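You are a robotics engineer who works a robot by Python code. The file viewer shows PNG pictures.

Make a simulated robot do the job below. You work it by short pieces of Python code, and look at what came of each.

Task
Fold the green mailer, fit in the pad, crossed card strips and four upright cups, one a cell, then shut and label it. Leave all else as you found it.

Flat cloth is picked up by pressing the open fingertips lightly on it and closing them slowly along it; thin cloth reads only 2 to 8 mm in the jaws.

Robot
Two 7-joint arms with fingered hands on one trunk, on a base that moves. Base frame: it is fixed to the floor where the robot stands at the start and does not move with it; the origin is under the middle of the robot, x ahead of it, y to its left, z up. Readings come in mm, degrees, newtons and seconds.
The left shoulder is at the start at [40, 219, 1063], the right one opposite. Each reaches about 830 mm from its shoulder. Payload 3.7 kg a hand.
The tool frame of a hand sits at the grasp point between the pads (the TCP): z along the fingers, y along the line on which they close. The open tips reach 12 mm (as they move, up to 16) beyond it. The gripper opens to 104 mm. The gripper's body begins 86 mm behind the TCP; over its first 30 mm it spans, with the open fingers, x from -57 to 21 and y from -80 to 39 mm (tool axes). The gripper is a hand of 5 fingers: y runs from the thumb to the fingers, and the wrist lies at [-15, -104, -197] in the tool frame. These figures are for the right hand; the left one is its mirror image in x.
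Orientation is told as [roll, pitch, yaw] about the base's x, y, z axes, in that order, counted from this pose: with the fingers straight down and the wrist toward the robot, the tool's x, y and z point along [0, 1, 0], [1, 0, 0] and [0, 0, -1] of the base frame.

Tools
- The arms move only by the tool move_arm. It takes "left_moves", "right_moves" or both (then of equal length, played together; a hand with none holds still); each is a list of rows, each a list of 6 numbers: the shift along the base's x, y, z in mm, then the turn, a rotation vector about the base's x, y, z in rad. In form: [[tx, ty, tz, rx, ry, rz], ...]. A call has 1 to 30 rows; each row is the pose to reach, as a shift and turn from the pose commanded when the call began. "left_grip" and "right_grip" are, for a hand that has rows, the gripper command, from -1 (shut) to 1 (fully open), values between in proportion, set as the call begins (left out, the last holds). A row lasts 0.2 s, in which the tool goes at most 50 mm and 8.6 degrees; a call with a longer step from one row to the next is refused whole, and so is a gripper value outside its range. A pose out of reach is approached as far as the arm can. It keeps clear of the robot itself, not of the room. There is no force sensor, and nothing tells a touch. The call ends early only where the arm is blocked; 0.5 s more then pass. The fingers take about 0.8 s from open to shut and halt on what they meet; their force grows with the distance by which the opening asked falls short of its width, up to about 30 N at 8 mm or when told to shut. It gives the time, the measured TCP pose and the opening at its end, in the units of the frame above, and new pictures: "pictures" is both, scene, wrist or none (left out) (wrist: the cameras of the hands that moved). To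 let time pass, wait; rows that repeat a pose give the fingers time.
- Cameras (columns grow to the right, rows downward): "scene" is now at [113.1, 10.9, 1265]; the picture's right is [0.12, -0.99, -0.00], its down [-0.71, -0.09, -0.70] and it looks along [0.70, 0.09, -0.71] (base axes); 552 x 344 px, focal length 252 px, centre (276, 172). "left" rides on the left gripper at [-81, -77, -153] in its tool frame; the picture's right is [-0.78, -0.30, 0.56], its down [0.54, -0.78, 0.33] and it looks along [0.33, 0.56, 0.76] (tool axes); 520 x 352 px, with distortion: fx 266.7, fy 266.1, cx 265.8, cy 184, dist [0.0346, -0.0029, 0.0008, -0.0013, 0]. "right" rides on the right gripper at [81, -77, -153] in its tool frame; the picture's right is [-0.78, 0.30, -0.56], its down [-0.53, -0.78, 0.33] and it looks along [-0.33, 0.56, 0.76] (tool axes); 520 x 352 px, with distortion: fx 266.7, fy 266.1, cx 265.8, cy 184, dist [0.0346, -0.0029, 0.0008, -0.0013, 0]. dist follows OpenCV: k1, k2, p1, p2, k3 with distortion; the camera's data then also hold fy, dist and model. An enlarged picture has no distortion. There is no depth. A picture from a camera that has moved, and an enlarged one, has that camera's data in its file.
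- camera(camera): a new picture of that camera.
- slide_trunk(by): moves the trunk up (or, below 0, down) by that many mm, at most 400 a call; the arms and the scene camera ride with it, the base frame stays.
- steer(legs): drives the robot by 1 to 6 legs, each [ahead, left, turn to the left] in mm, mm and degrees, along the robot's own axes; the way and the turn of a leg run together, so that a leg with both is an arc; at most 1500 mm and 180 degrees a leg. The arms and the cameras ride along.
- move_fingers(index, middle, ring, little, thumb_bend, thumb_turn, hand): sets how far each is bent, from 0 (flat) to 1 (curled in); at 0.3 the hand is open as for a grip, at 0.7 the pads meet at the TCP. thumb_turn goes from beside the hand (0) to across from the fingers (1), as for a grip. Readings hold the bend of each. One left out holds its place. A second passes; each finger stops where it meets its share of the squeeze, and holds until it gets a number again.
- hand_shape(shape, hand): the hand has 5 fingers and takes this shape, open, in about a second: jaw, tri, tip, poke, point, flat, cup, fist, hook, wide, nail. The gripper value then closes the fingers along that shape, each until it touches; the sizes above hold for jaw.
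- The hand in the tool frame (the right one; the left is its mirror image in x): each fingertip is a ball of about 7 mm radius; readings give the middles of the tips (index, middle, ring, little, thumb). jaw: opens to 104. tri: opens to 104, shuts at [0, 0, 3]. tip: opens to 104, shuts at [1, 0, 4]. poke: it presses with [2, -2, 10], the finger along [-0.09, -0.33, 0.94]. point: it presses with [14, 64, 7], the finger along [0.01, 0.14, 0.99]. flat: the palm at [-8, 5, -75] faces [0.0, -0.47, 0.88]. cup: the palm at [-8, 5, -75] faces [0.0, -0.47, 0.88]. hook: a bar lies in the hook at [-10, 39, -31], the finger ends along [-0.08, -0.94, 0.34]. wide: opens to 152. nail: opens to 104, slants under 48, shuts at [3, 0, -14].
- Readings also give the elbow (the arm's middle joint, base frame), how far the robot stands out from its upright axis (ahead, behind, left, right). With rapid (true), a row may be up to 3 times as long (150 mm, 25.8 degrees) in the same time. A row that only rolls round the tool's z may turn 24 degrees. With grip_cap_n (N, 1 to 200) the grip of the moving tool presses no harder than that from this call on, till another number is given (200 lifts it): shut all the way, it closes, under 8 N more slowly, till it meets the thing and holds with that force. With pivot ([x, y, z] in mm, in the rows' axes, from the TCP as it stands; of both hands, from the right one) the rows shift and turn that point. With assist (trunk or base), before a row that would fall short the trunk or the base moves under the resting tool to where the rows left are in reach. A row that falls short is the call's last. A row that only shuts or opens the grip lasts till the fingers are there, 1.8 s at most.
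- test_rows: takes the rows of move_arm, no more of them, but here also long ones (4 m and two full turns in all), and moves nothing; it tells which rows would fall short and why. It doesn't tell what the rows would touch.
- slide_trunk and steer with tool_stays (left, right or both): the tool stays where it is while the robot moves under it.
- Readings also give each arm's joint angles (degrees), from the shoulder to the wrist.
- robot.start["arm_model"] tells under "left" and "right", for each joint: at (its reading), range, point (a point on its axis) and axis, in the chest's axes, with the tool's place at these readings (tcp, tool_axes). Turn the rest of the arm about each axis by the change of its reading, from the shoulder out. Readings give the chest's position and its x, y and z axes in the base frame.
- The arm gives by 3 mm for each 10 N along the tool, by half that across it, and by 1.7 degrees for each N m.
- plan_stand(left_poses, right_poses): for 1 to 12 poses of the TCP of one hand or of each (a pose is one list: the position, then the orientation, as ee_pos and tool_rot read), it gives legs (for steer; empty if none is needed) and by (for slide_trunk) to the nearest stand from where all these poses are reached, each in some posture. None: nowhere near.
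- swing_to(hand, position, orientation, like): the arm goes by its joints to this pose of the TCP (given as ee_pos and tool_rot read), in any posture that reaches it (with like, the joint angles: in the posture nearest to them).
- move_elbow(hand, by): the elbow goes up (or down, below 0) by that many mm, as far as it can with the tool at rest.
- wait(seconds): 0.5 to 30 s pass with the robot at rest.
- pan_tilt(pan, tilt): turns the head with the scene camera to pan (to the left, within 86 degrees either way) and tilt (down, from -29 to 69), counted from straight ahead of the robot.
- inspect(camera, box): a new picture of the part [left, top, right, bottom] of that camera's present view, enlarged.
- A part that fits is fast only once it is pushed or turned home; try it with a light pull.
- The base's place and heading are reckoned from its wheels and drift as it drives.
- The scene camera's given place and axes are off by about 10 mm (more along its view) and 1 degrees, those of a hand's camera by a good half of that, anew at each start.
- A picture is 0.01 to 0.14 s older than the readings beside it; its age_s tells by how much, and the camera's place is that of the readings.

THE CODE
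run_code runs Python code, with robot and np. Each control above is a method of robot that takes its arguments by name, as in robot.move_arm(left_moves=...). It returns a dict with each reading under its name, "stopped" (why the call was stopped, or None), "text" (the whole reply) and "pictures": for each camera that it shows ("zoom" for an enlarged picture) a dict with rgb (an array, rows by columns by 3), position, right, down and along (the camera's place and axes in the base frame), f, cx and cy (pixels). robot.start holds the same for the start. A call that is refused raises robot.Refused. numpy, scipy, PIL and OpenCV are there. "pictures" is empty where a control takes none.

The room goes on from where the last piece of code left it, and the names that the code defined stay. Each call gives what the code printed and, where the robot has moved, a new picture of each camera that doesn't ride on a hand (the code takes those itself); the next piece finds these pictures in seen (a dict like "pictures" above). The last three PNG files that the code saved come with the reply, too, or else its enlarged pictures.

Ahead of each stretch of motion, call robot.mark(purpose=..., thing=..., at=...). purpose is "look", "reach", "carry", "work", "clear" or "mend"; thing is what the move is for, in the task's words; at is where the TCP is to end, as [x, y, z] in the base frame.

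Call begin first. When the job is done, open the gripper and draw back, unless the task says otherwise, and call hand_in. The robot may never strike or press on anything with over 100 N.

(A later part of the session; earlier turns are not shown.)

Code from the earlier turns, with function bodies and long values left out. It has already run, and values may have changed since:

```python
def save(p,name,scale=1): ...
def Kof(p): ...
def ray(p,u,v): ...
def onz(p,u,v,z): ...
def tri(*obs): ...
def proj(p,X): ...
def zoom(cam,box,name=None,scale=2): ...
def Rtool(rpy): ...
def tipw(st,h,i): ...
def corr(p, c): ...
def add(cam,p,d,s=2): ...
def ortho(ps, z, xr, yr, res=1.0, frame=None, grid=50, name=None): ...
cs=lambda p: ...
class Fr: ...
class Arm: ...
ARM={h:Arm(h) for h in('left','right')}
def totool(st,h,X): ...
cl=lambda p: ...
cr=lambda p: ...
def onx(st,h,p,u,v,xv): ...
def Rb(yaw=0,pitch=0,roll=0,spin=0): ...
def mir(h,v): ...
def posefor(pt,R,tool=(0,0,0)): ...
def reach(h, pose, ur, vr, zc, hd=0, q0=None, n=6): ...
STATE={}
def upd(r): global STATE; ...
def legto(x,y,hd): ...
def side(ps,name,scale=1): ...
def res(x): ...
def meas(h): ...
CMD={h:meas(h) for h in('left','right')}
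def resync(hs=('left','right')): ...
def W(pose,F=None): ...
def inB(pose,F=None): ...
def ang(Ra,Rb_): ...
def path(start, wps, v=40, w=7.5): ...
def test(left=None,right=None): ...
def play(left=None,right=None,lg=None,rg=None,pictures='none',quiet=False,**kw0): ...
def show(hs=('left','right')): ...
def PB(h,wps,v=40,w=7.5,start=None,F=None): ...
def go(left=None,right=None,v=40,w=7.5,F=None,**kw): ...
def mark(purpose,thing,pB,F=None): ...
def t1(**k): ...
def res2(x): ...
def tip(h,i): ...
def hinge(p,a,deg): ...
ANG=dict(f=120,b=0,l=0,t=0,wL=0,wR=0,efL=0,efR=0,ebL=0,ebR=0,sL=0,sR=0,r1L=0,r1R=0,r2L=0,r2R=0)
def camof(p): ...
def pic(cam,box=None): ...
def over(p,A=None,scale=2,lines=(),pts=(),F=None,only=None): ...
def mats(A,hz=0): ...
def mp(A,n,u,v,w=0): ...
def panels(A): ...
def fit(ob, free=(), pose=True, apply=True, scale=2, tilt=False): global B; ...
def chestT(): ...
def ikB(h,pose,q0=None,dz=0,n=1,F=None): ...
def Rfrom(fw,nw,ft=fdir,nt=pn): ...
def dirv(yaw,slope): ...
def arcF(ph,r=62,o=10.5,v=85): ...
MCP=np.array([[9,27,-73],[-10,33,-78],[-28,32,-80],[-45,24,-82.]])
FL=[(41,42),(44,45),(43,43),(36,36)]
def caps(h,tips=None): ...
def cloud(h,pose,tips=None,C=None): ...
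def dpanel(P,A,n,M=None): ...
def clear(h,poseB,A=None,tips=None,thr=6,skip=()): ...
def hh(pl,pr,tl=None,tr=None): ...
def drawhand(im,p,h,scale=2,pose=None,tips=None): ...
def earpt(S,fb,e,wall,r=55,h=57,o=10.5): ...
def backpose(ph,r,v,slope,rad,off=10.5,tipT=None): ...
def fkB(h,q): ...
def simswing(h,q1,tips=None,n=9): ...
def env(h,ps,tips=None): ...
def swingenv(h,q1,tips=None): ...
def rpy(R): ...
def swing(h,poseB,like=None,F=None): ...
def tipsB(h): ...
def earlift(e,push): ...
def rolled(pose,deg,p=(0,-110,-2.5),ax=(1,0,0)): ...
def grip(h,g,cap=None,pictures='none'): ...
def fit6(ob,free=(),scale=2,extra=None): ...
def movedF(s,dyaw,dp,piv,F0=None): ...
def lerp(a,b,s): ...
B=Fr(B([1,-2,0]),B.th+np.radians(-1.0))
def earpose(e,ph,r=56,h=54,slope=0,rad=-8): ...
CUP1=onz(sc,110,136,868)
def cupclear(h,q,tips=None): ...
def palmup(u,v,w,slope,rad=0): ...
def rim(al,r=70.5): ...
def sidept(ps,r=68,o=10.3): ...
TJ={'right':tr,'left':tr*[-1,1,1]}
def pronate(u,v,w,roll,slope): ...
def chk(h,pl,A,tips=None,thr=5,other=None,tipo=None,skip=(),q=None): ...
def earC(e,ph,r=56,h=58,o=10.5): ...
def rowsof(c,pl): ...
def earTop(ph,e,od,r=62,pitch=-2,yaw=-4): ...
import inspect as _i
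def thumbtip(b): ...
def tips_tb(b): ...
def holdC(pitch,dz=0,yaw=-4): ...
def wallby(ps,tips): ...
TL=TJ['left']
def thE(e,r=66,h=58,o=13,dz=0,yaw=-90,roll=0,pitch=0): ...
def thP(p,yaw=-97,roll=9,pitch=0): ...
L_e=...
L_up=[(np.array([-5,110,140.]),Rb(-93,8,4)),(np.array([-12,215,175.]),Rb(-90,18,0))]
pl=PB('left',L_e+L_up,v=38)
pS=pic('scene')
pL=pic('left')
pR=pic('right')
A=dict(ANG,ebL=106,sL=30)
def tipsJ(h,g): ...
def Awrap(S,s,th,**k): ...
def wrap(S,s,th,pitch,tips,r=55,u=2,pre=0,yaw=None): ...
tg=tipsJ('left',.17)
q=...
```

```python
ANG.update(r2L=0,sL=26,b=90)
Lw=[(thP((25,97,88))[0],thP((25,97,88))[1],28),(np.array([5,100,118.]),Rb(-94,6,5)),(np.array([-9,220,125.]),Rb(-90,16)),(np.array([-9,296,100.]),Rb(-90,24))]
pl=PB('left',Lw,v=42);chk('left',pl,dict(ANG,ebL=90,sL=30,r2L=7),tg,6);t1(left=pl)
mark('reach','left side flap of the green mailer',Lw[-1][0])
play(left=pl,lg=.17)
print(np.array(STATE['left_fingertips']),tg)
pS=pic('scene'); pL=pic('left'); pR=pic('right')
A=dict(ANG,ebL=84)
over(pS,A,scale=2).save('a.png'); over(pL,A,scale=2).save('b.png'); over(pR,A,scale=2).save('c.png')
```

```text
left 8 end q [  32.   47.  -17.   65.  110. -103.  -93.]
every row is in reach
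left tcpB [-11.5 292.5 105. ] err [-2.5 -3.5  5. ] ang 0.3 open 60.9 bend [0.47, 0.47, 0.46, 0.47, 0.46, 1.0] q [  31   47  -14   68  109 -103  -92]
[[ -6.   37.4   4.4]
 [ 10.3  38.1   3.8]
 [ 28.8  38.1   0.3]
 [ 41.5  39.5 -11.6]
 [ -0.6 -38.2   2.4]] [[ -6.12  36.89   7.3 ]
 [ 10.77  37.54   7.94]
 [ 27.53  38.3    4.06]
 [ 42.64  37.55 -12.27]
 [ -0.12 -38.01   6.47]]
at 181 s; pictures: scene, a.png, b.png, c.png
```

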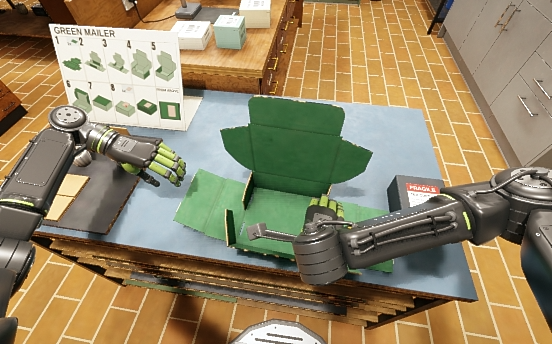

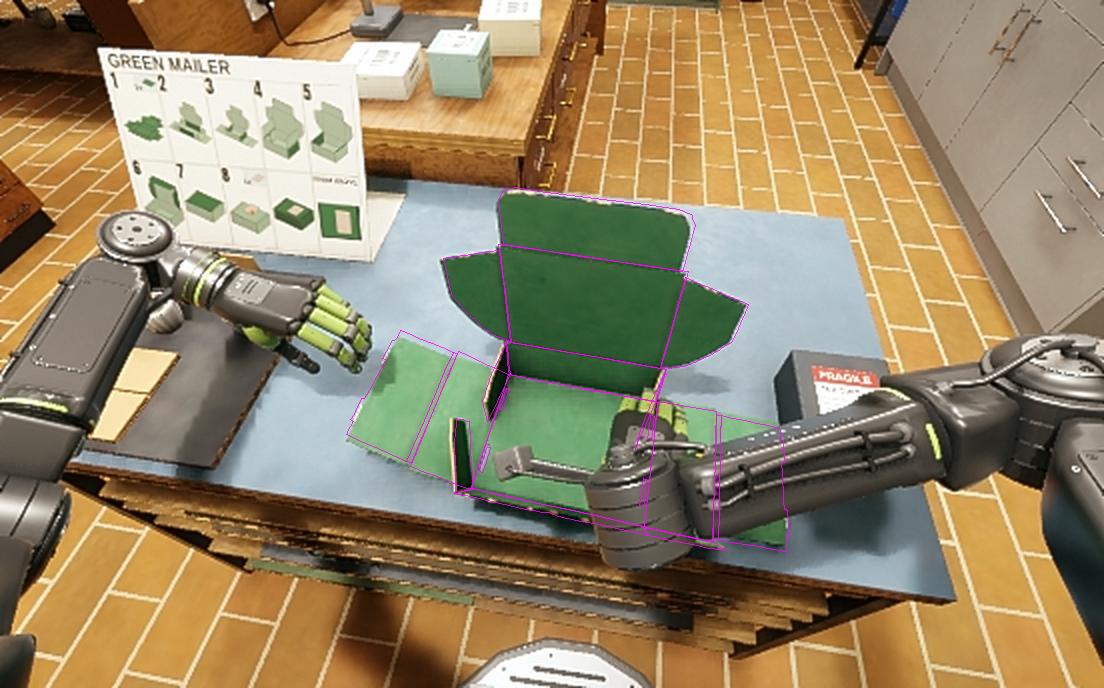

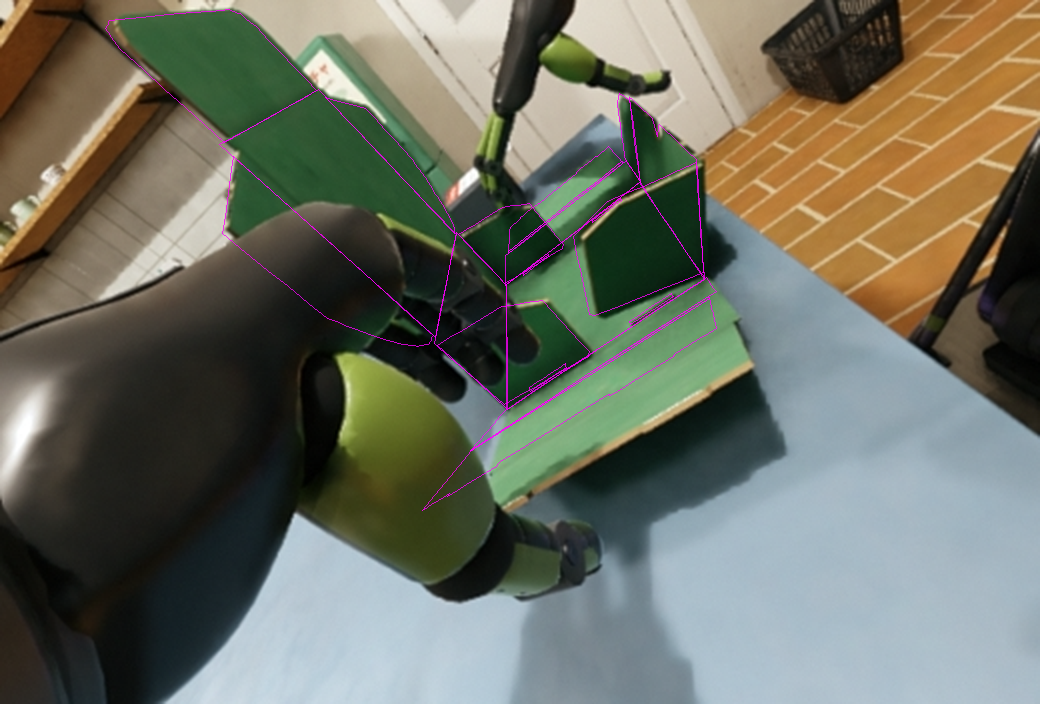

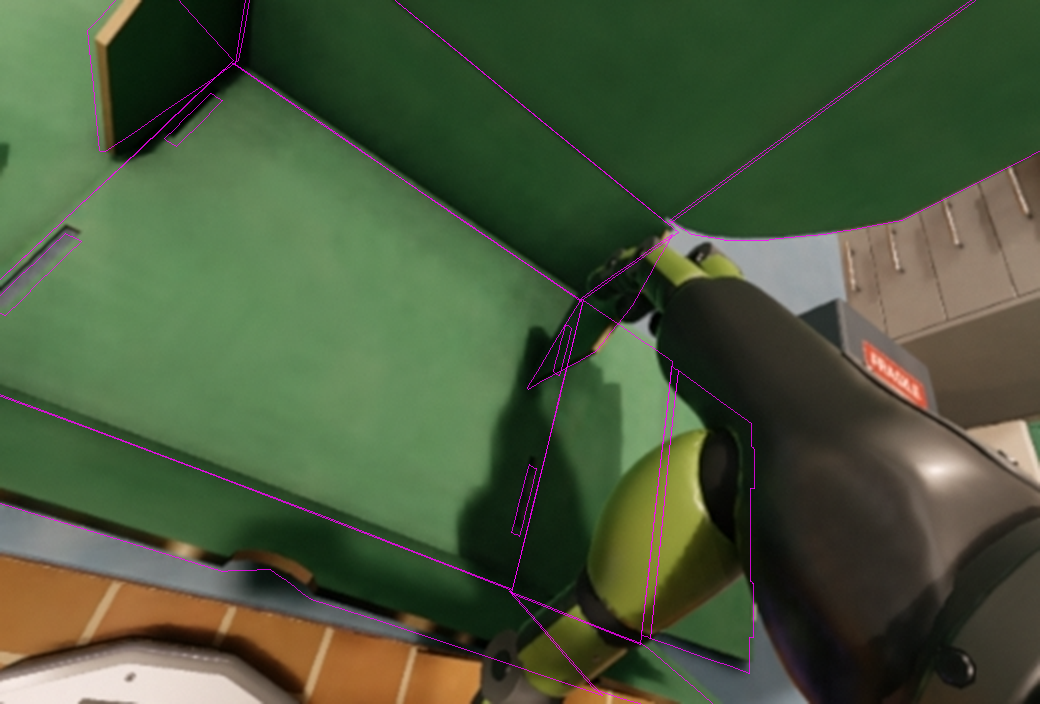

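```python
upd(robot.camera(camera='left'));show()
ANG['ebL']=84
fit([(pL,'inL',(-80,267.7),(752,364)),(pL,'sideL',(-87.5,185.5),(738,321)),(pS,'inL',(-80,267.7),(347,441)),(pS,'inL',(80,267.7),(401,337)),(pL,'base',(-86,106.5),(706,278)),
 (pL,'tuck',(333,92),(226,141)),(pS,'wingR',(300,-165),(748,305)),(pS,'wingL',(300,165),(441,261)),(pR,'base',(86,106.5),(235,62)),(pR,'ebL',(89.3,185),(113,152)),(pL,'efL',(-89.3,185),(597,314)),(pL,'efL',(-146,186),(582,238)),(pL,'front',(-164.3,105),(699,160)),(pR,'inR',(-80,-267.7),(751,669))],free=('sL','r2L','b','ebL','efL','f'))
over(pL,ANG,scale=2).save('b.png'); over(pR,ANG,scale=2).save('c.png')
```

```text
left tcpB [-11.5 292.5 105. ] err [-2.5 -3.5  5. ] ang 0.3 open 60.9 bend [0.47, 0.47, 0.46, 0.47, 0.46, 1.0] q [  31   47  -14   68  109 -103  -92]
right tcpB [-57.9 -69.9  60.7] err [-0.3  0.8  2.7] ang 0.6 open 151.6 bend [0.14, 0.16, 0.13, 0.0, 0.0, 1.0] q [  71   19 -107  126   29 -102  119]
shift [ 1.  -1.3] turn 0.47 {'sL': np.float64(10.6), 'r2L': np.float64(16.4), 'b': np.float64(90.2), 'ebL': np.float64(84.8), 'efL': np.float64(68.5), 'f': np.float64(63.5)} res [2.4 0.2 1.  1.4 1.3 0.4 0.6 1.2 1.1 3.4 2.  1.3 1.3 0.7]
at 181 s; pictures: b.png, c.png
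```

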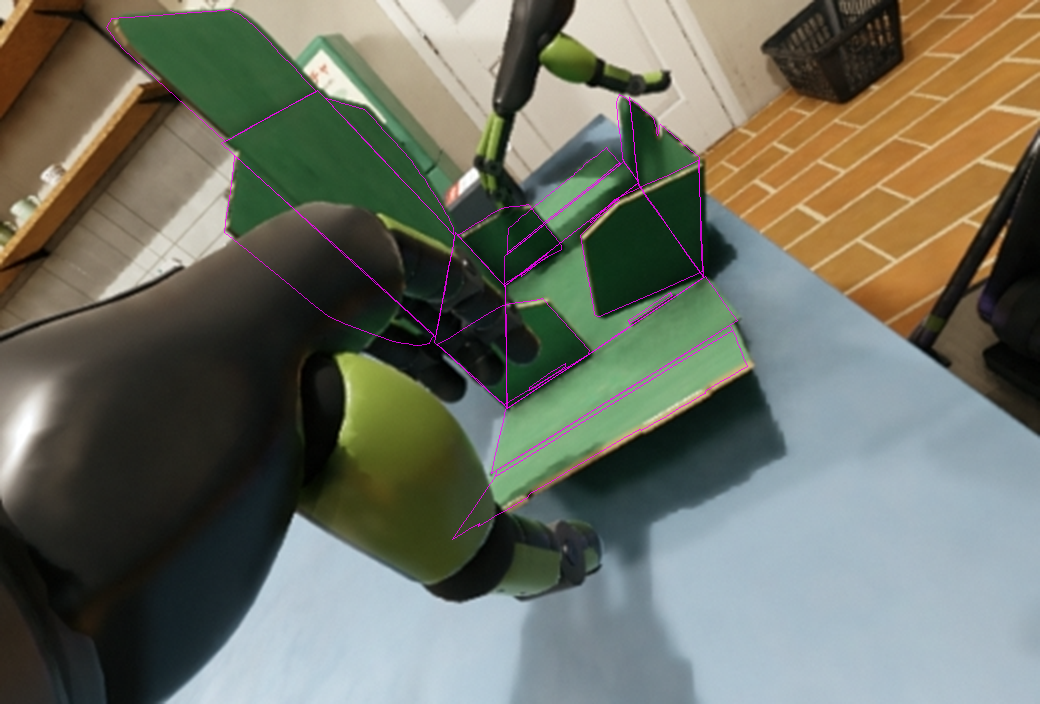

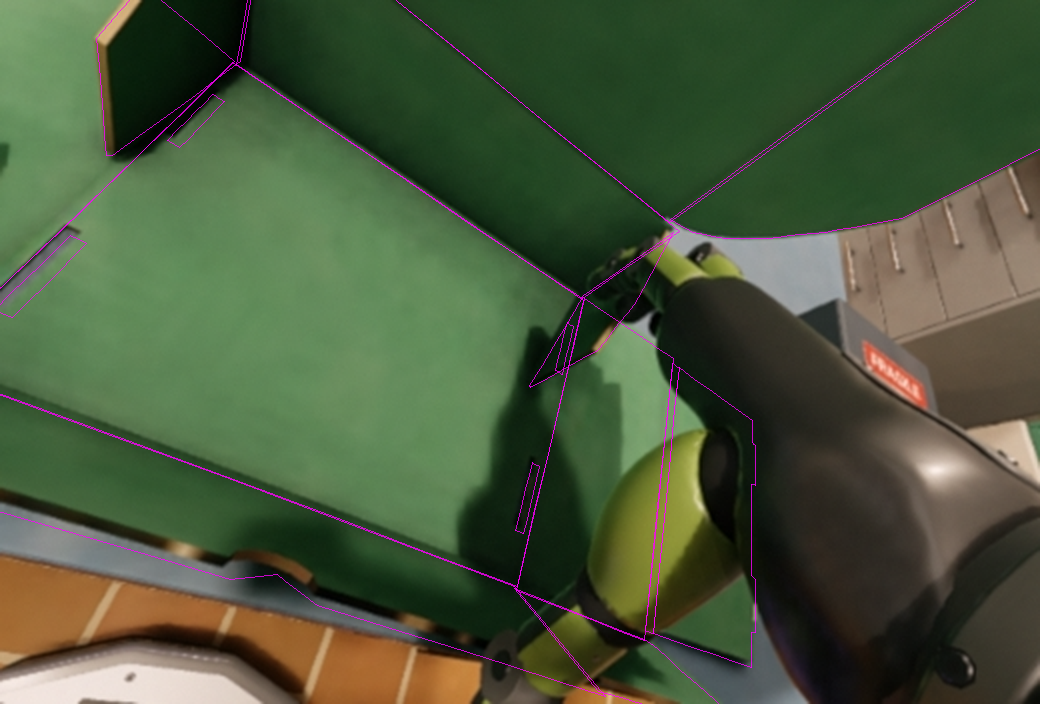

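```python
tg=np.array(STATE['left_fingertips'],float)
print('cam check',B.inv(pL['position']).round(1),(inB(CMD['left'])[0]+inB(CMD['left'])[1]@np.array([-81,-77,-153])).round(1))
def edgeP(S,s,th,pitch,tips,dep=14,gap=0,u=2):
    sg=1 if S=='L' else -1;h='left' if S=='L' else 'right';A=Awrap(S,s,th);M=mats(A);R=Rb(-90*sg,pitch)
    E=mp(A,'in'+S,u,sg*267.7,-2.8);a=np.radians(pitch-17.5);d=np.array([0,-sg*np.sin(a),-np.cos(a)]);n=np.array([0,sg*np.cos(a),-np.sin(a)])
    return posefor(E+d*dep+n*(7.7+gap),R,tips[1])
S1=[(10.6,16.4,15,'e8'),(10.6,16.4,16,'e'),(20,17,25,'e'),(32,18,34,'e'),(46,20,41,'e'),(60,22,46,'w'),(74,26,51,'w'),(86,31,54,'w')]
Ls=[];q=None
for s,th,p,k in S1:
    if k[0]=='e': ps=edgeP('L',s,th,p,tg,15,8 if k=='e8' else 0)
    else: ps,ex=wrap('L',s,th,p,tg,59)
    Ls.append(ps);q,e=ikB('left',ps,q)
    print(s,th,p,ps[0].round(),'tip',(ps[0]+ps[1]@tg[1]).round(),'thumb',(ps[0]+ps[1]@tg[4]).round(),clear('left',ps,Awrap('L',s,th,ebL=88,efL=88),tg,3),q.round(),round(e),cupclear('left',ps,tg),np.round(env('left',ps,tg)))
print(ARM['left'].rng)
pl=PB('left',[(Ls[0][0]+[0,2,22],Rb(-90,18))]+Ls,v=22);t1(left=pl);print(len(pl))
```

```text
cam check [-84.5 426.7 203. ] [-87.4 430.6 208.5]
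10.6 16.4 15 [ -8. 313.  28.] tip [  2. 275.  34.] thumb [ -9. 349.  16.] [] [  31.   45.  -19.   61.   99.  -98. -100.] 0 72 [102.  59.   8.]
10.6 16.4 16 [ -8. 305.  27.] tip [  2. 267.  34.] thumb [ -9. 341.  14.] ['inL-f0 2', 'inL-f1 -0', 'inL-f2 2', 'inL-t0 3', 'inL-t1 1', 'inL-t2 2', 'inL-t3 1'] [  30.   44.  -19.   62.   99.  -98. -100.] 0 73 [100.  59.   7.]
20 17 25 [ -8. 290.  45.] tip [  2. 254.  58.] thumb [ -9. 324.  27.] ['inL-f0 2', 'inL-f1 -0', 'inL-f2 2', 'inL-t1 1', 'inL-t2 2', 'inL-t3 2'] [  30.   43.  -17.   58.  105. -102. -101.] 0 65 [102.  59.  19.]
32 18 34 [ -8. 266.  68.] tip [  2. 232.  86.] thumb [ -9. 296.  44.] ['inL-f0 2', 'inL-f1 -0', 'inL-f2 3', 'inL-t1 1', 'inL-t2 2', 'inL-t3 3'] [  29.   41.  -14.   58.  111. -104.  -99.] 0 59 [107.  59.  37.]
46 20 41 [ -8. 231.  91.] tip [  2. 199. 113.] thumb [ -9. 258.  64.] ['inL-f0 2', 'inL-f1 -0', 'inL-f2 3', 'inL-t0 1', 'inL-t1 0', 'inL-t2 2'] [  27.   38.  -11.   63.  117. -102.  -94.] 0 64 [117.  59.  57.]
60 22 46 [ -8. 195. 106.] tip [  2. 166. 131.] thumb [ -9. 220.  77.] ['inL-t0 -0', 'inL-t1 -0', 'inL-t2 2'] [  24.   36.  -10.   69.  120. -100.  -90.] 0 73 [116.  59.  70.]
74 26 51 [ -8. 155. 115.] tip [  2. 128. 142.] thumb [ -9. 177.  83.] ['inL-t0 -0', 'inL-t1 -0'] [ 22.  32. -10.  72. 121. -96. -88.] 0 85 [106.  59.  76.]
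86 31 54 [ -8. 118. 113.] tip [  2.  93. 142.] thumb [ -9. 139.  81.] ['inL-t0 -0', 'inL-t1 -0'] [ 20.  28. -11.  75. 121. -93. -88.] 0 103 [999.  59.  73.]
[[ -66.  170.]
 [ -23.  147.]
 [-147.  147.]
 [   2.  144.]
 [-164.  164.]
 [-115.  115.]
 [-172.  172.]]
every row is in reach
14
at 181 s; pictures: scene
```

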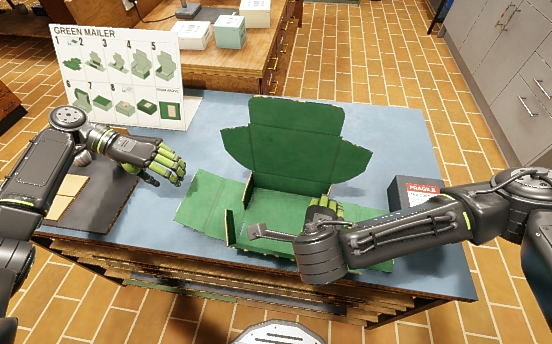

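```python
r=robot.camera(camera='left');print(r.keys());print(r['text'][:600])
p0=r['pictures']['left'];ps=CMD['left']
print(np.array(p0['position'])-(ps[0]+ps[1]@np.array([-81,-77,-153])))
print(STATE['left_elbow'] if 'left_elbow' in STATE else [k for k in STATE])
```

```text
dict_keys(['stopped', 'text', 'taken', 'pictures'])
taken
[-3.38 -4.46  4.56]
[303.1, 238.3, 1034.7]
at 181 s; pictures: none, as the robot has not moved
```

```python
r=robot.test_rows(left_moves=[[0,0,0,0,0,0]]);print(r['text']);print({k:v for k,v in r.items() if k not in('text','pictures')})
print(CMD['left'][0])
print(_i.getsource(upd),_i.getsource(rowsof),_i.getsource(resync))
```

```text
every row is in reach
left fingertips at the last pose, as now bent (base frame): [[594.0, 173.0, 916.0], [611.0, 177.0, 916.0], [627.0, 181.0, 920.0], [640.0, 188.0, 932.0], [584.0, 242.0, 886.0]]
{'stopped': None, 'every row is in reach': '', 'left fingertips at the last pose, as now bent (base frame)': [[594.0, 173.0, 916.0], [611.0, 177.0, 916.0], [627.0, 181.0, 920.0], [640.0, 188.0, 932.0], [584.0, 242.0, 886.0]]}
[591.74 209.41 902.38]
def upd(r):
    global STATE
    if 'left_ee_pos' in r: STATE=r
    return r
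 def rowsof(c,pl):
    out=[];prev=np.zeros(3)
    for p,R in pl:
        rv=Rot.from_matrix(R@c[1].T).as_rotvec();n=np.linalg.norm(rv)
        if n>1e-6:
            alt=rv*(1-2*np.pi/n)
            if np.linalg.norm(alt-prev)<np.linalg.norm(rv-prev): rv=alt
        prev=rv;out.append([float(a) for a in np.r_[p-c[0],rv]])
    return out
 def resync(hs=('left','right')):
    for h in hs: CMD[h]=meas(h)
at 181 s; pictures: scene
```

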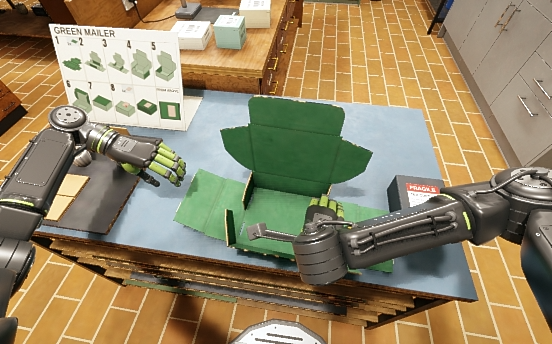

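```python
print((CMD['left'][0]+(CMD['left'][1]@tg.T).T).round(1))
m=meas('left');print((m[0]+(m[1]@tg.T).T).round(1))
print(STATE['text'][:1500])
```

```text
[[594.2 173.  913.6]
 [610.2 176.4 914.4]
 [627.8 182.1 917.6]
 [639.4 188.5 929. ]
 [583.3 242.3 884.7]]
[[592.5 169.  918.6]
 [608.4 172.4 919.5]
 [626.1 178.  922.8]
 [637.6 184.4 934.3]
 [581.8 238.3 889.7]]
clock: 180.5
left_ee_pos: [590.1, 205.4, 907.4]
left_tool_rot: [0.3, -24.0, -76.8]
left_opening: 60.9
left_shape: jaw
left_bend: [0.47, 0.47, 0.46, 0.47, 0.46, 1.0]
left_fingertips: [[-6.0, 37.4, 4.4], [10.3, 38.1, 3.8], [28.8, 38.1, 0.3], [41.5, 39.5, -11.6], [-0.6, -38.2, 2.4]]
left_joint angles: [30.6, 47.2, -14.3, 68.0, 109.0, -103.0, -91.5]
left_elbow: [303.1, 238.3, 1034.7]
right_ee_pos: [628.8, -157.9, 863.1]
right_tool_rot: [0.1, -0.6, 9.3]
right_opening: 151.6
right_shape: wide
right_bend: [0.14, 0.16, 0.13, 0.0, 0.0, 1.0]
right_fingertips: [[6.0, 82.0, -14.8], [-11.2, 83.0, -12.8], [-27.0, 84.0, -16.9], [-46.5, 77.8, -37.9], [0.1, -83.5, -14.3]]
right_joint angles: [70.8, 19.2, -106.7, 125.6, 29.0, -102.0, 118.8]
right_elbow: [694.2, -426.1, 1110.7]
left joints allow a turn about the tool's z of: [90.0, -240.0]
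trunk travel left (down, up): [-449.0, 23.0]
robot x, y, heading: [285.1, -237.1, 18.5]
stands out: [499.0, 308.0, 552.0, 372.0]
chest position: [288.9, -238.5, 1209.9]
chest axes: [[0.9475, 0.3197, -0.0016], [-0.3197, 0.9475, -0.0013], [0.0011, 0.0018, 1.0]]
head pan, tilt: [8.1, 52.0]
at 181 s; pictures: none, as the robot has not moved
```

```python
mark('reach','left side flap of the green mailer',Ls[0][0])
go(left=[(Ls[0][0]+[0,1,25],Rb(-90,18)),Ls[0]+(14,)],v=28)
pL=pic('left');over(pL,ANG,scale=2).save('b.png')
```

```text
left tcpB [ -7.9 315.7  30.3] err [0.4 2.6 2.2] ang 0.4 open 60.0 bend [0.47, 0.49, 0.46, 0.47, 0.46, 1.0] q [  30   45  -18   62   99  -98 -100]
at 182 s; pictures: scene, b.png
```

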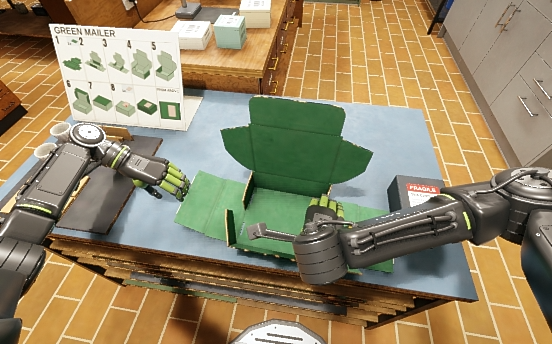

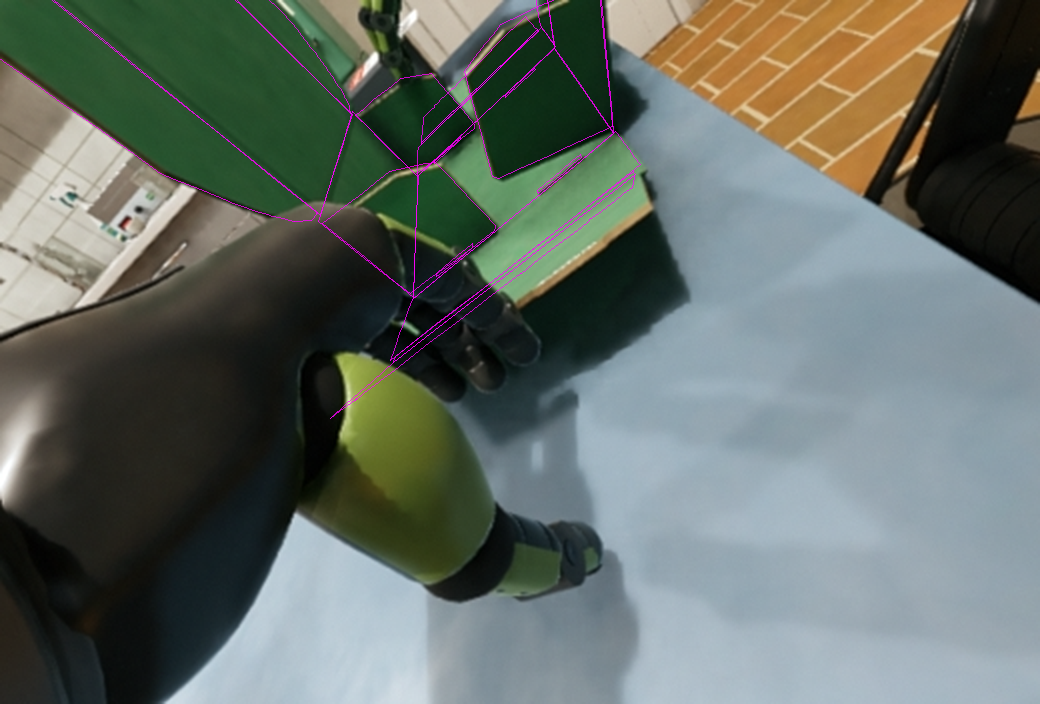

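```python
z1=pic('left',[190,80,350,220]);z2=pic('scene',[140,155,230,235]);pS=pic('scene')
fit([(pL,'inL',(-80,267.7),(651,203)),(pL,'sideL',(-87.5,185.5),(645,170)),(pL,'base',(-86,106.5),(614,130)),(pL,'ebL',(89.3,185),(497,231)),(pL,'lid',(165,-97.5),(351,110))],free=('sL','r2L'),pose=False)
over(z1,ANG,scale=2,only=['inL','sideL'],pts=[tipw(STATE,'left',i) for i in range(4)]).save('a.png');over(z2,ANG,scale=2,only=['inL','sideL'],pts=[tipw(STATE,'left',i) for i in range(4)]).save('b.png')
print(tipsB('left'),mp(ANG,'inL',0,267.7,0));print(clear('left',inB(meas('left')),ANG,None,15))
```

```text
shift [0. 0.] turn 0.0 {'sL': np.float64(8.3), 'r2L': np.float64(15.0)} res [2.5 0.2 1.8 1.1 2.3]
[[-13.9 278.5  35.6]
 [  3.6 280.7  35.8]
 [ 20.9 278.8  39.9]
 [ 33.5 280.5  51.8]
 [ -8.7 352.5  17.3]] [  0.   260.62  42.32]
['inL-f0 13', 'inL-f1 13', 'inL-f2 14', 'inL-t0 10', 'inL-t1 11', 'inL-t2 10', 'inL-t3 11', 'table-t4 12']
at 182 s; pictures: a.png, b.png
```

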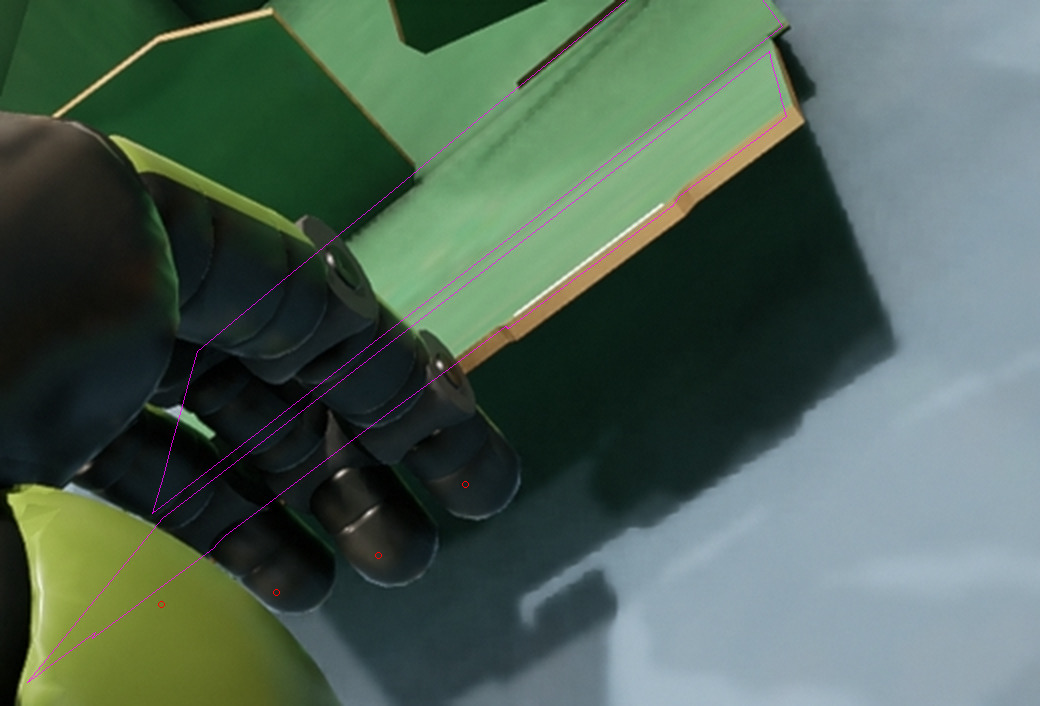

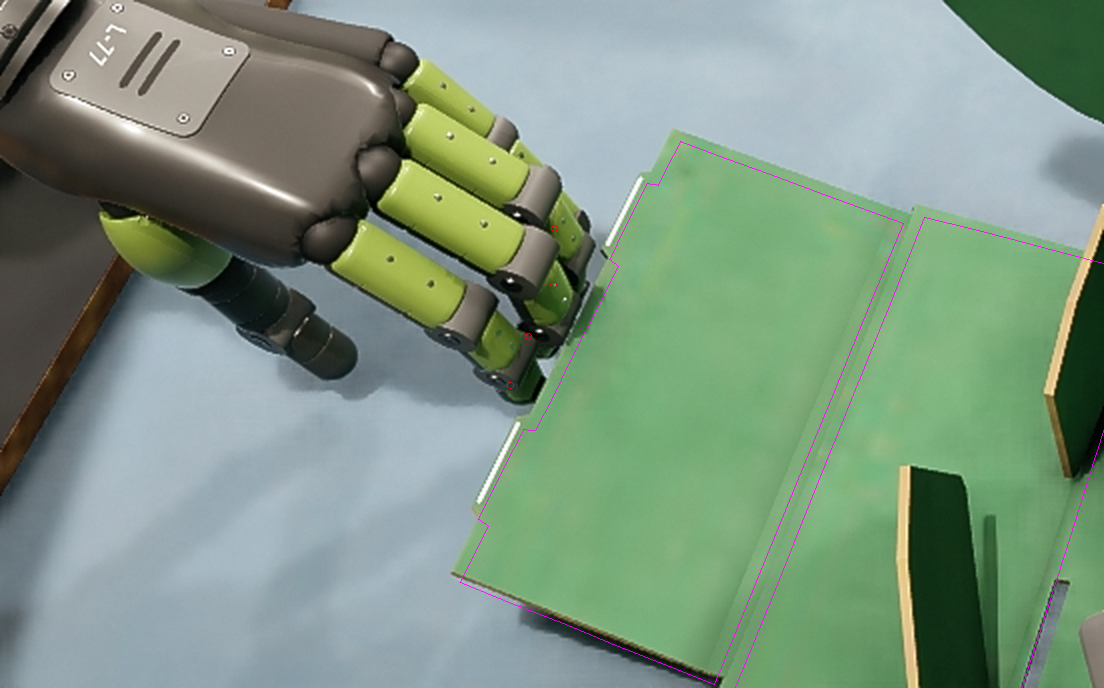

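```python
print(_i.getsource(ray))
m=meas('left')
def toolpt(p,px,x0,m,sc=2):
    d=ray(p,px[0]/sc,px[1]/sc);o=m[1].T@(np.array(p['position'])-m[0]);d=m[1].T@d;return (o+d*(x0-o[0])/d[0])
for x0 in (-13,-15,-17):
    print(x0,toolpt(z1,(340,262),x0,m).round(1),toolpt(z1,(442,368),x0,m).round(1))
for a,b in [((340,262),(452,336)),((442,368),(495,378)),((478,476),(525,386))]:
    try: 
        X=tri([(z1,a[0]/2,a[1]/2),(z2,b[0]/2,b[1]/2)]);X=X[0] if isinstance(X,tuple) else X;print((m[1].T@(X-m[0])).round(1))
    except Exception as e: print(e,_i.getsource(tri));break
for a,b in [((800,110),(452,574))]:
    X=tri([(z1,a[0]/2,a[1]/2),(z2,b[0]/2,b[1]/2)]);X=X[0] if isinstance(X,tuple) else X;print(B.inv(X))
```

```text
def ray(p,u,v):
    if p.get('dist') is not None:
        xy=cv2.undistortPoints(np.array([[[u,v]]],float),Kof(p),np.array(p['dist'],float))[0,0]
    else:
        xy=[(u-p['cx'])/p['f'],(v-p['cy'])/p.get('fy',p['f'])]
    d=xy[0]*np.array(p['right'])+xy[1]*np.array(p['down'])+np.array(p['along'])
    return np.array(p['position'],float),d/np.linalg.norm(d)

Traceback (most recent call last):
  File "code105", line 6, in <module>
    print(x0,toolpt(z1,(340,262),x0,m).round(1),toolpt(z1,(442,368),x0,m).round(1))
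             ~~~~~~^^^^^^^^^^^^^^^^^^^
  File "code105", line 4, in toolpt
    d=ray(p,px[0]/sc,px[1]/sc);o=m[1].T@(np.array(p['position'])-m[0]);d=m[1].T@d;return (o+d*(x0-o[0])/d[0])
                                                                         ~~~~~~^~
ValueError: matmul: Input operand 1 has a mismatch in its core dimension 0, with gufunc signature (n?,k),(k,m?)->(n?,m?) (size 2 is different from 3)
at 182 s; pictures: none, as the robot has not moved
```

```python
def toolpt(p,px,x0,m,sc=2):
    o,d=ray(p,px[0]/sc,px[1]/sc);o=m[1].T@(o-m[0]);d=m[1].T@d;return (o+d*(x0-o[0])/d[0])
def tri2(*ob,sc=2):
    Aa=np.zeros((3,3));bb=np.zeros(3)
    for p,px in ob:
        o,d=ray(p,px[0]/sc,px[1]/sc);Pm=np.eye(3)-np.outer(d,d);Aa+=Pm;bb+=Pm@o
    return np.linalg.solve(Aa,bb)
for x0 in (-13,-15,-17):
    print(x0,toolpt(z1,(340,262),x0,m).round(1),toolpt(z1,(442,368),x0,m).round(1))
for a,b in [((340,262),(452,336)),((442,368),(495,378)),((478,476),(525,386))]:
    X=tri2((z1,a),(z2,b));print((m[1].T@(X-m[0])).round(1))
print(B.inv(tri2((z1,(793,110)),(z2,(452,574)))))
```

```text
-13 [-13.   59.3 -25. ] [-13.   50.6  -4.8]
-15 [-15.   54.8 -28.8] [-15.   46.3  -9.3]
-17 [-17.   50.2 -32.7] [-17.   42.1 -13.8]
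[-16.3  48.3 -35.4]
[-14.1  45.7 -10.7]
[-5.6 40.3  7.3]
[-80.09 262.9   44.45]
at 182 s; pictures: none, as the robot has not moved
```

```python
Dm=np.array([10.3,47.5,-11.5])
def edgeD(S,s,th,pitch,up=3,gap=0,u=2):
    sg=1 if S=='L' else -1;A=Awrap(S,s,th);R=Rb(-90*sg,pitch)
    E=mp(A,'in'+S,u,sg*268.5,-2);a=np.radians(pitch-14);d=np.array([0,-sg*np.sin(a),-np.cos(a)]);n=np.array([0,sg*np.cos(a),-np.sin(a)])
    return posefor(E+d*up+n*(9+gap),R,Dm*[sg,1,1])
Ls=[edgeD('L',10.6,16.4,14,6,5),edgeD('L',12,17,17,7,0),edgeD('L',20,18,25,6,-1),edgeD('L',32,19,34,5,-1),edgeD('L',46,21,41,4,-1),wrap('L',60,23,46,tg,59)[0],wrap('L',74,27,51,tg,58)[0],wrap('L',86,31,54,tg,57)[0]]
for ps in Ls: print(ps[0].round(),'tip',(ps[0]+ps[1]@tg[1]).round(),'thumb',(ps[0]+ps[1]@tg[4]).round())
mark('work','left side wall of the green mailer',Ls[-1][0])
go(left=[Ls[0]+(8,),Ls[1]+(10,),Ls[2]+(16,)]+Ls[3:6],v=22)
show(['right'])
pS=pic('scene'); pL=pic('left'); pR=pic('right')
A=Awrap('L',60,23)
over(pS,A,scale=2).save('a.png'); over(pL,A,scale=2).save('b.png'); over(pR,A,scale=2).save('c.png')
```

```text
[ -8. 317.  21.] tip [  2. 279.  27.] thumb [ -9. 353.   9.]
[ -8. 308.  22.] tip [  2. 271.  29.] thumb [ -9. 344.   8.]
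[ -8. 293.  38.] tip [  2. 257.  51.] thumb [ -9. 326.  20.]
[ -8. 267.  61.] tip [  2. 233.  79.] thumb [ -9. 297.  38.]
[ -8. 230.  85.] tip [  2. 199. 107.] thumb [ -9. 257.  58.]
[ -8. 194. 107.] tip [  2. 165. 132.] thumb [ -9. 219.  78.]
[ -8. 154. 114.] tip [  2. 127. 141.] thumb [ -9. 176.  82.]
[ -8. 119. 111.] tip [  2.  94. 140.] thumb [ -9. 140.  79.]
left tcpB [ -8.9 193.5 107.5] err [-0.6 -0.2  0.8] ang 0.2 open 61.2 bend [0.47, 0.47, 0.46, 0.47, 0.46, 1.0] q [  24   36   -9   70  120 -100  -90]
right tcpB [-60.5 -66.4  61.3] err [-1.3  2.6  3.3] ang 0.6 open 151.1 bend [0.14, 0.16, 0.13, 0.0, 0.0, 1.0] q [  71   19 -107  126   29 -102  119]
at 184 s; pictures: scene, a.png, b.png, c.png
```

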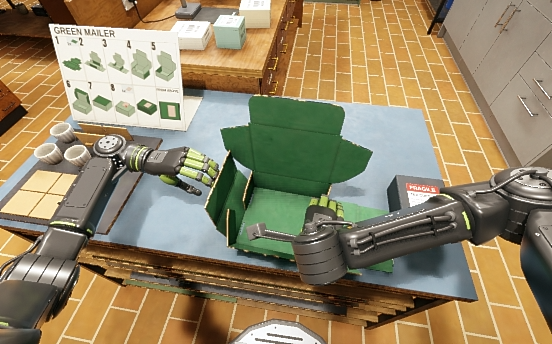

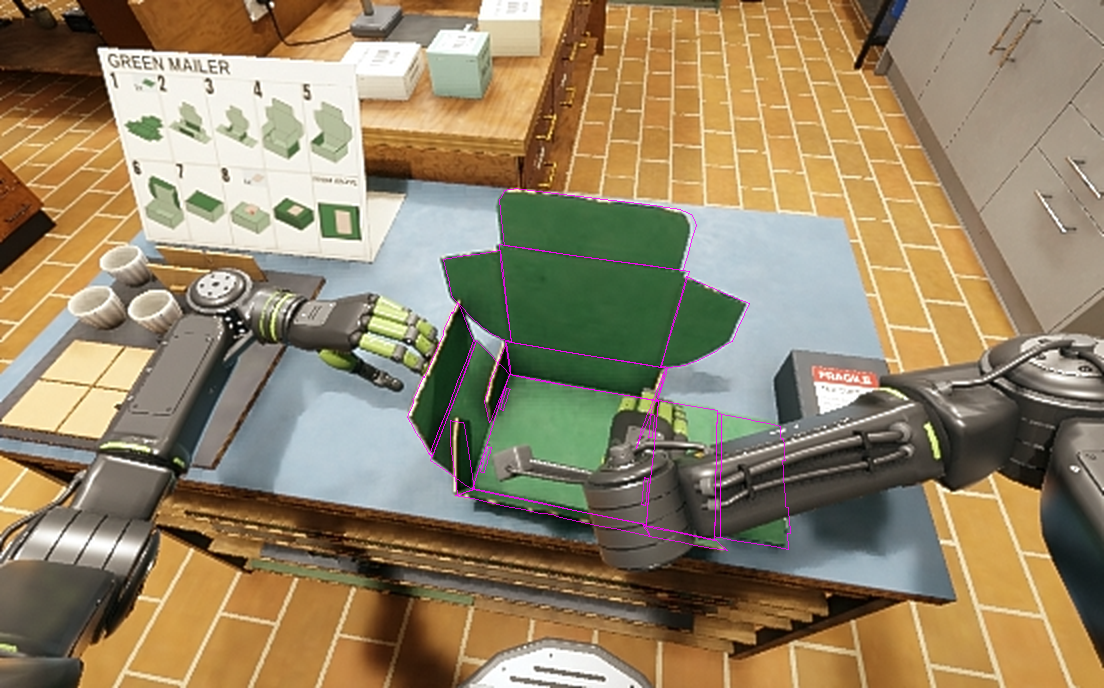

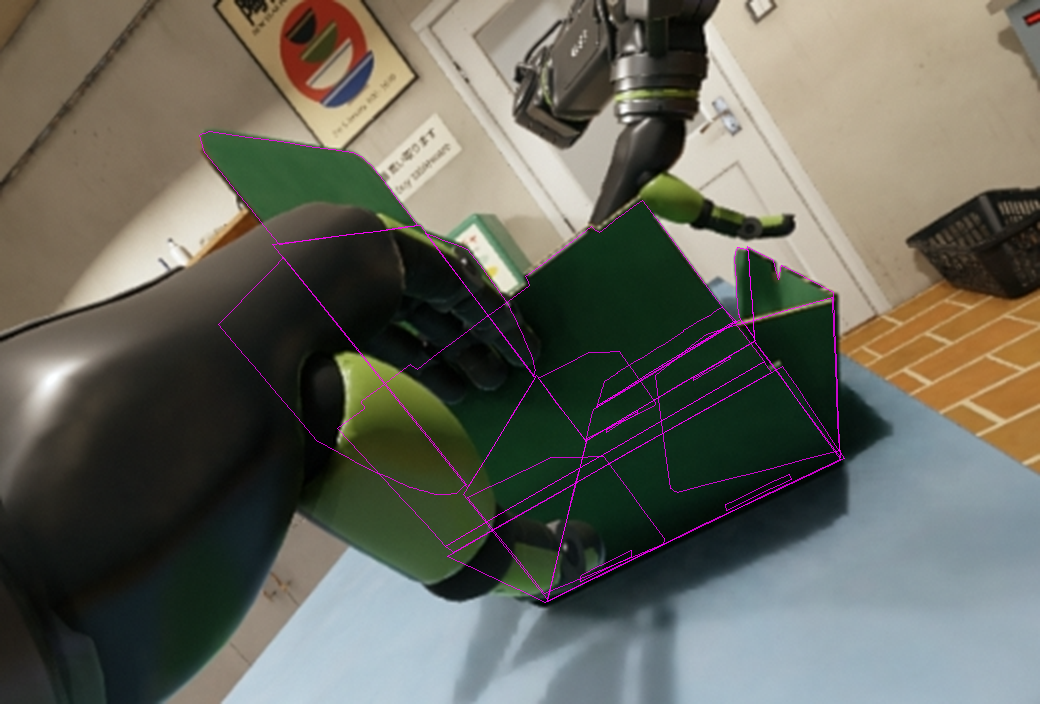

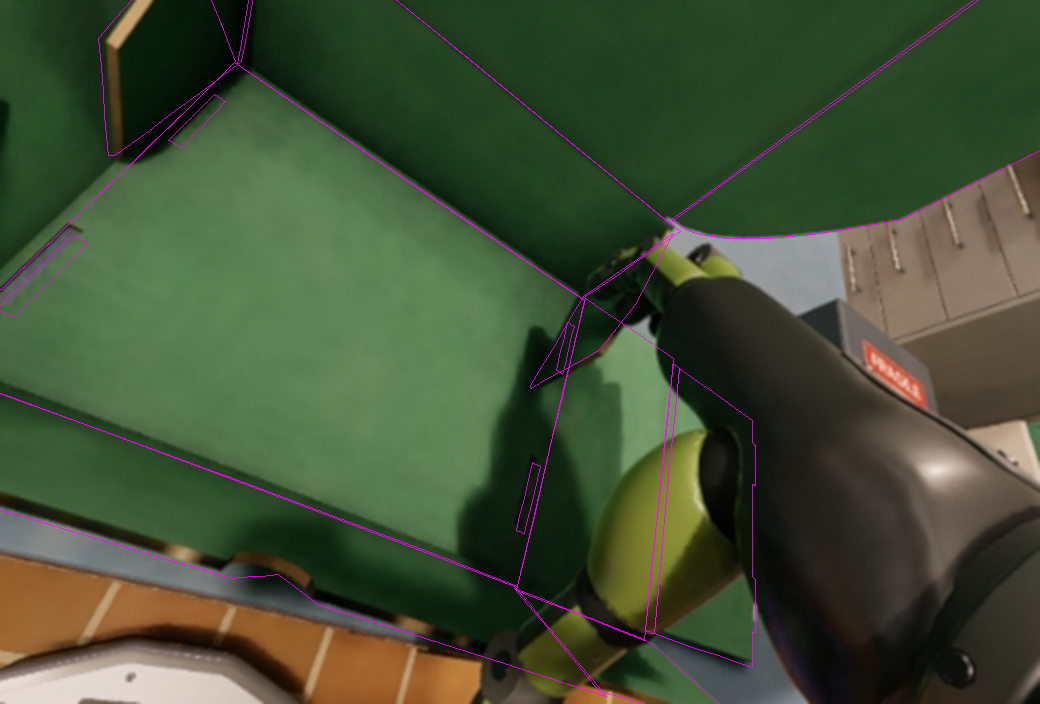

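```python
go(left=Ls[6:],v=22)
mark('work','front wall of the green mailer',inB(CMD['right'])[0])
r=upd(robot.move_fingers(hand='right',thumb_bend=0.42));show();print(tipsB('right'))
pS=pic('scene'); pL=pic('left'); pR=pic('right')
A=Awrap('L',86,31,f=88,efL=88,ebL=89)
over(pS,A,scale=2).save('a.png'); over(pL,A,scale=2).save('b.png'); over(pR,A,scale=2).save('c.png')
```

```text
left tcpB [ -8.4 120.4 114. ] err [-0.1  1.1  2.6] ang 0.3 open 62.3 bend [0.46, 0.46, 0.46, 0.47, 0.46, 1.0] q [ 20  28  -9  75 121 -94 -88]
left tcpB [ -7.2 121.5 114.3] err [1.1 2.2 2.9] ang 0.2 open 61.7 bend [0.46, 0.47, 0.46, 0.47, 0.46, 1.0] q [ 20  28  -9  75 121 -94 -88]
right tcpB [-60.6 -65.8  61.3] err [-1.4  3.1  3.3] ang 0.3 open 122.9 bend [0.14, 0.16, 0.13, 0.0, 0.01, 1.0] q [  71   19 -106  125   30 -102  118]
[[  21.6  -66.4   76.1]
 [  21.2  -82.6   74.7]
 [  20.9  -99.5   78.3]
 [  13.2 -118.3   99.4]
 [-114.2  -83.3   62.4]]
at 187 s; pictures: scene, a.png, b.png, c.png
```

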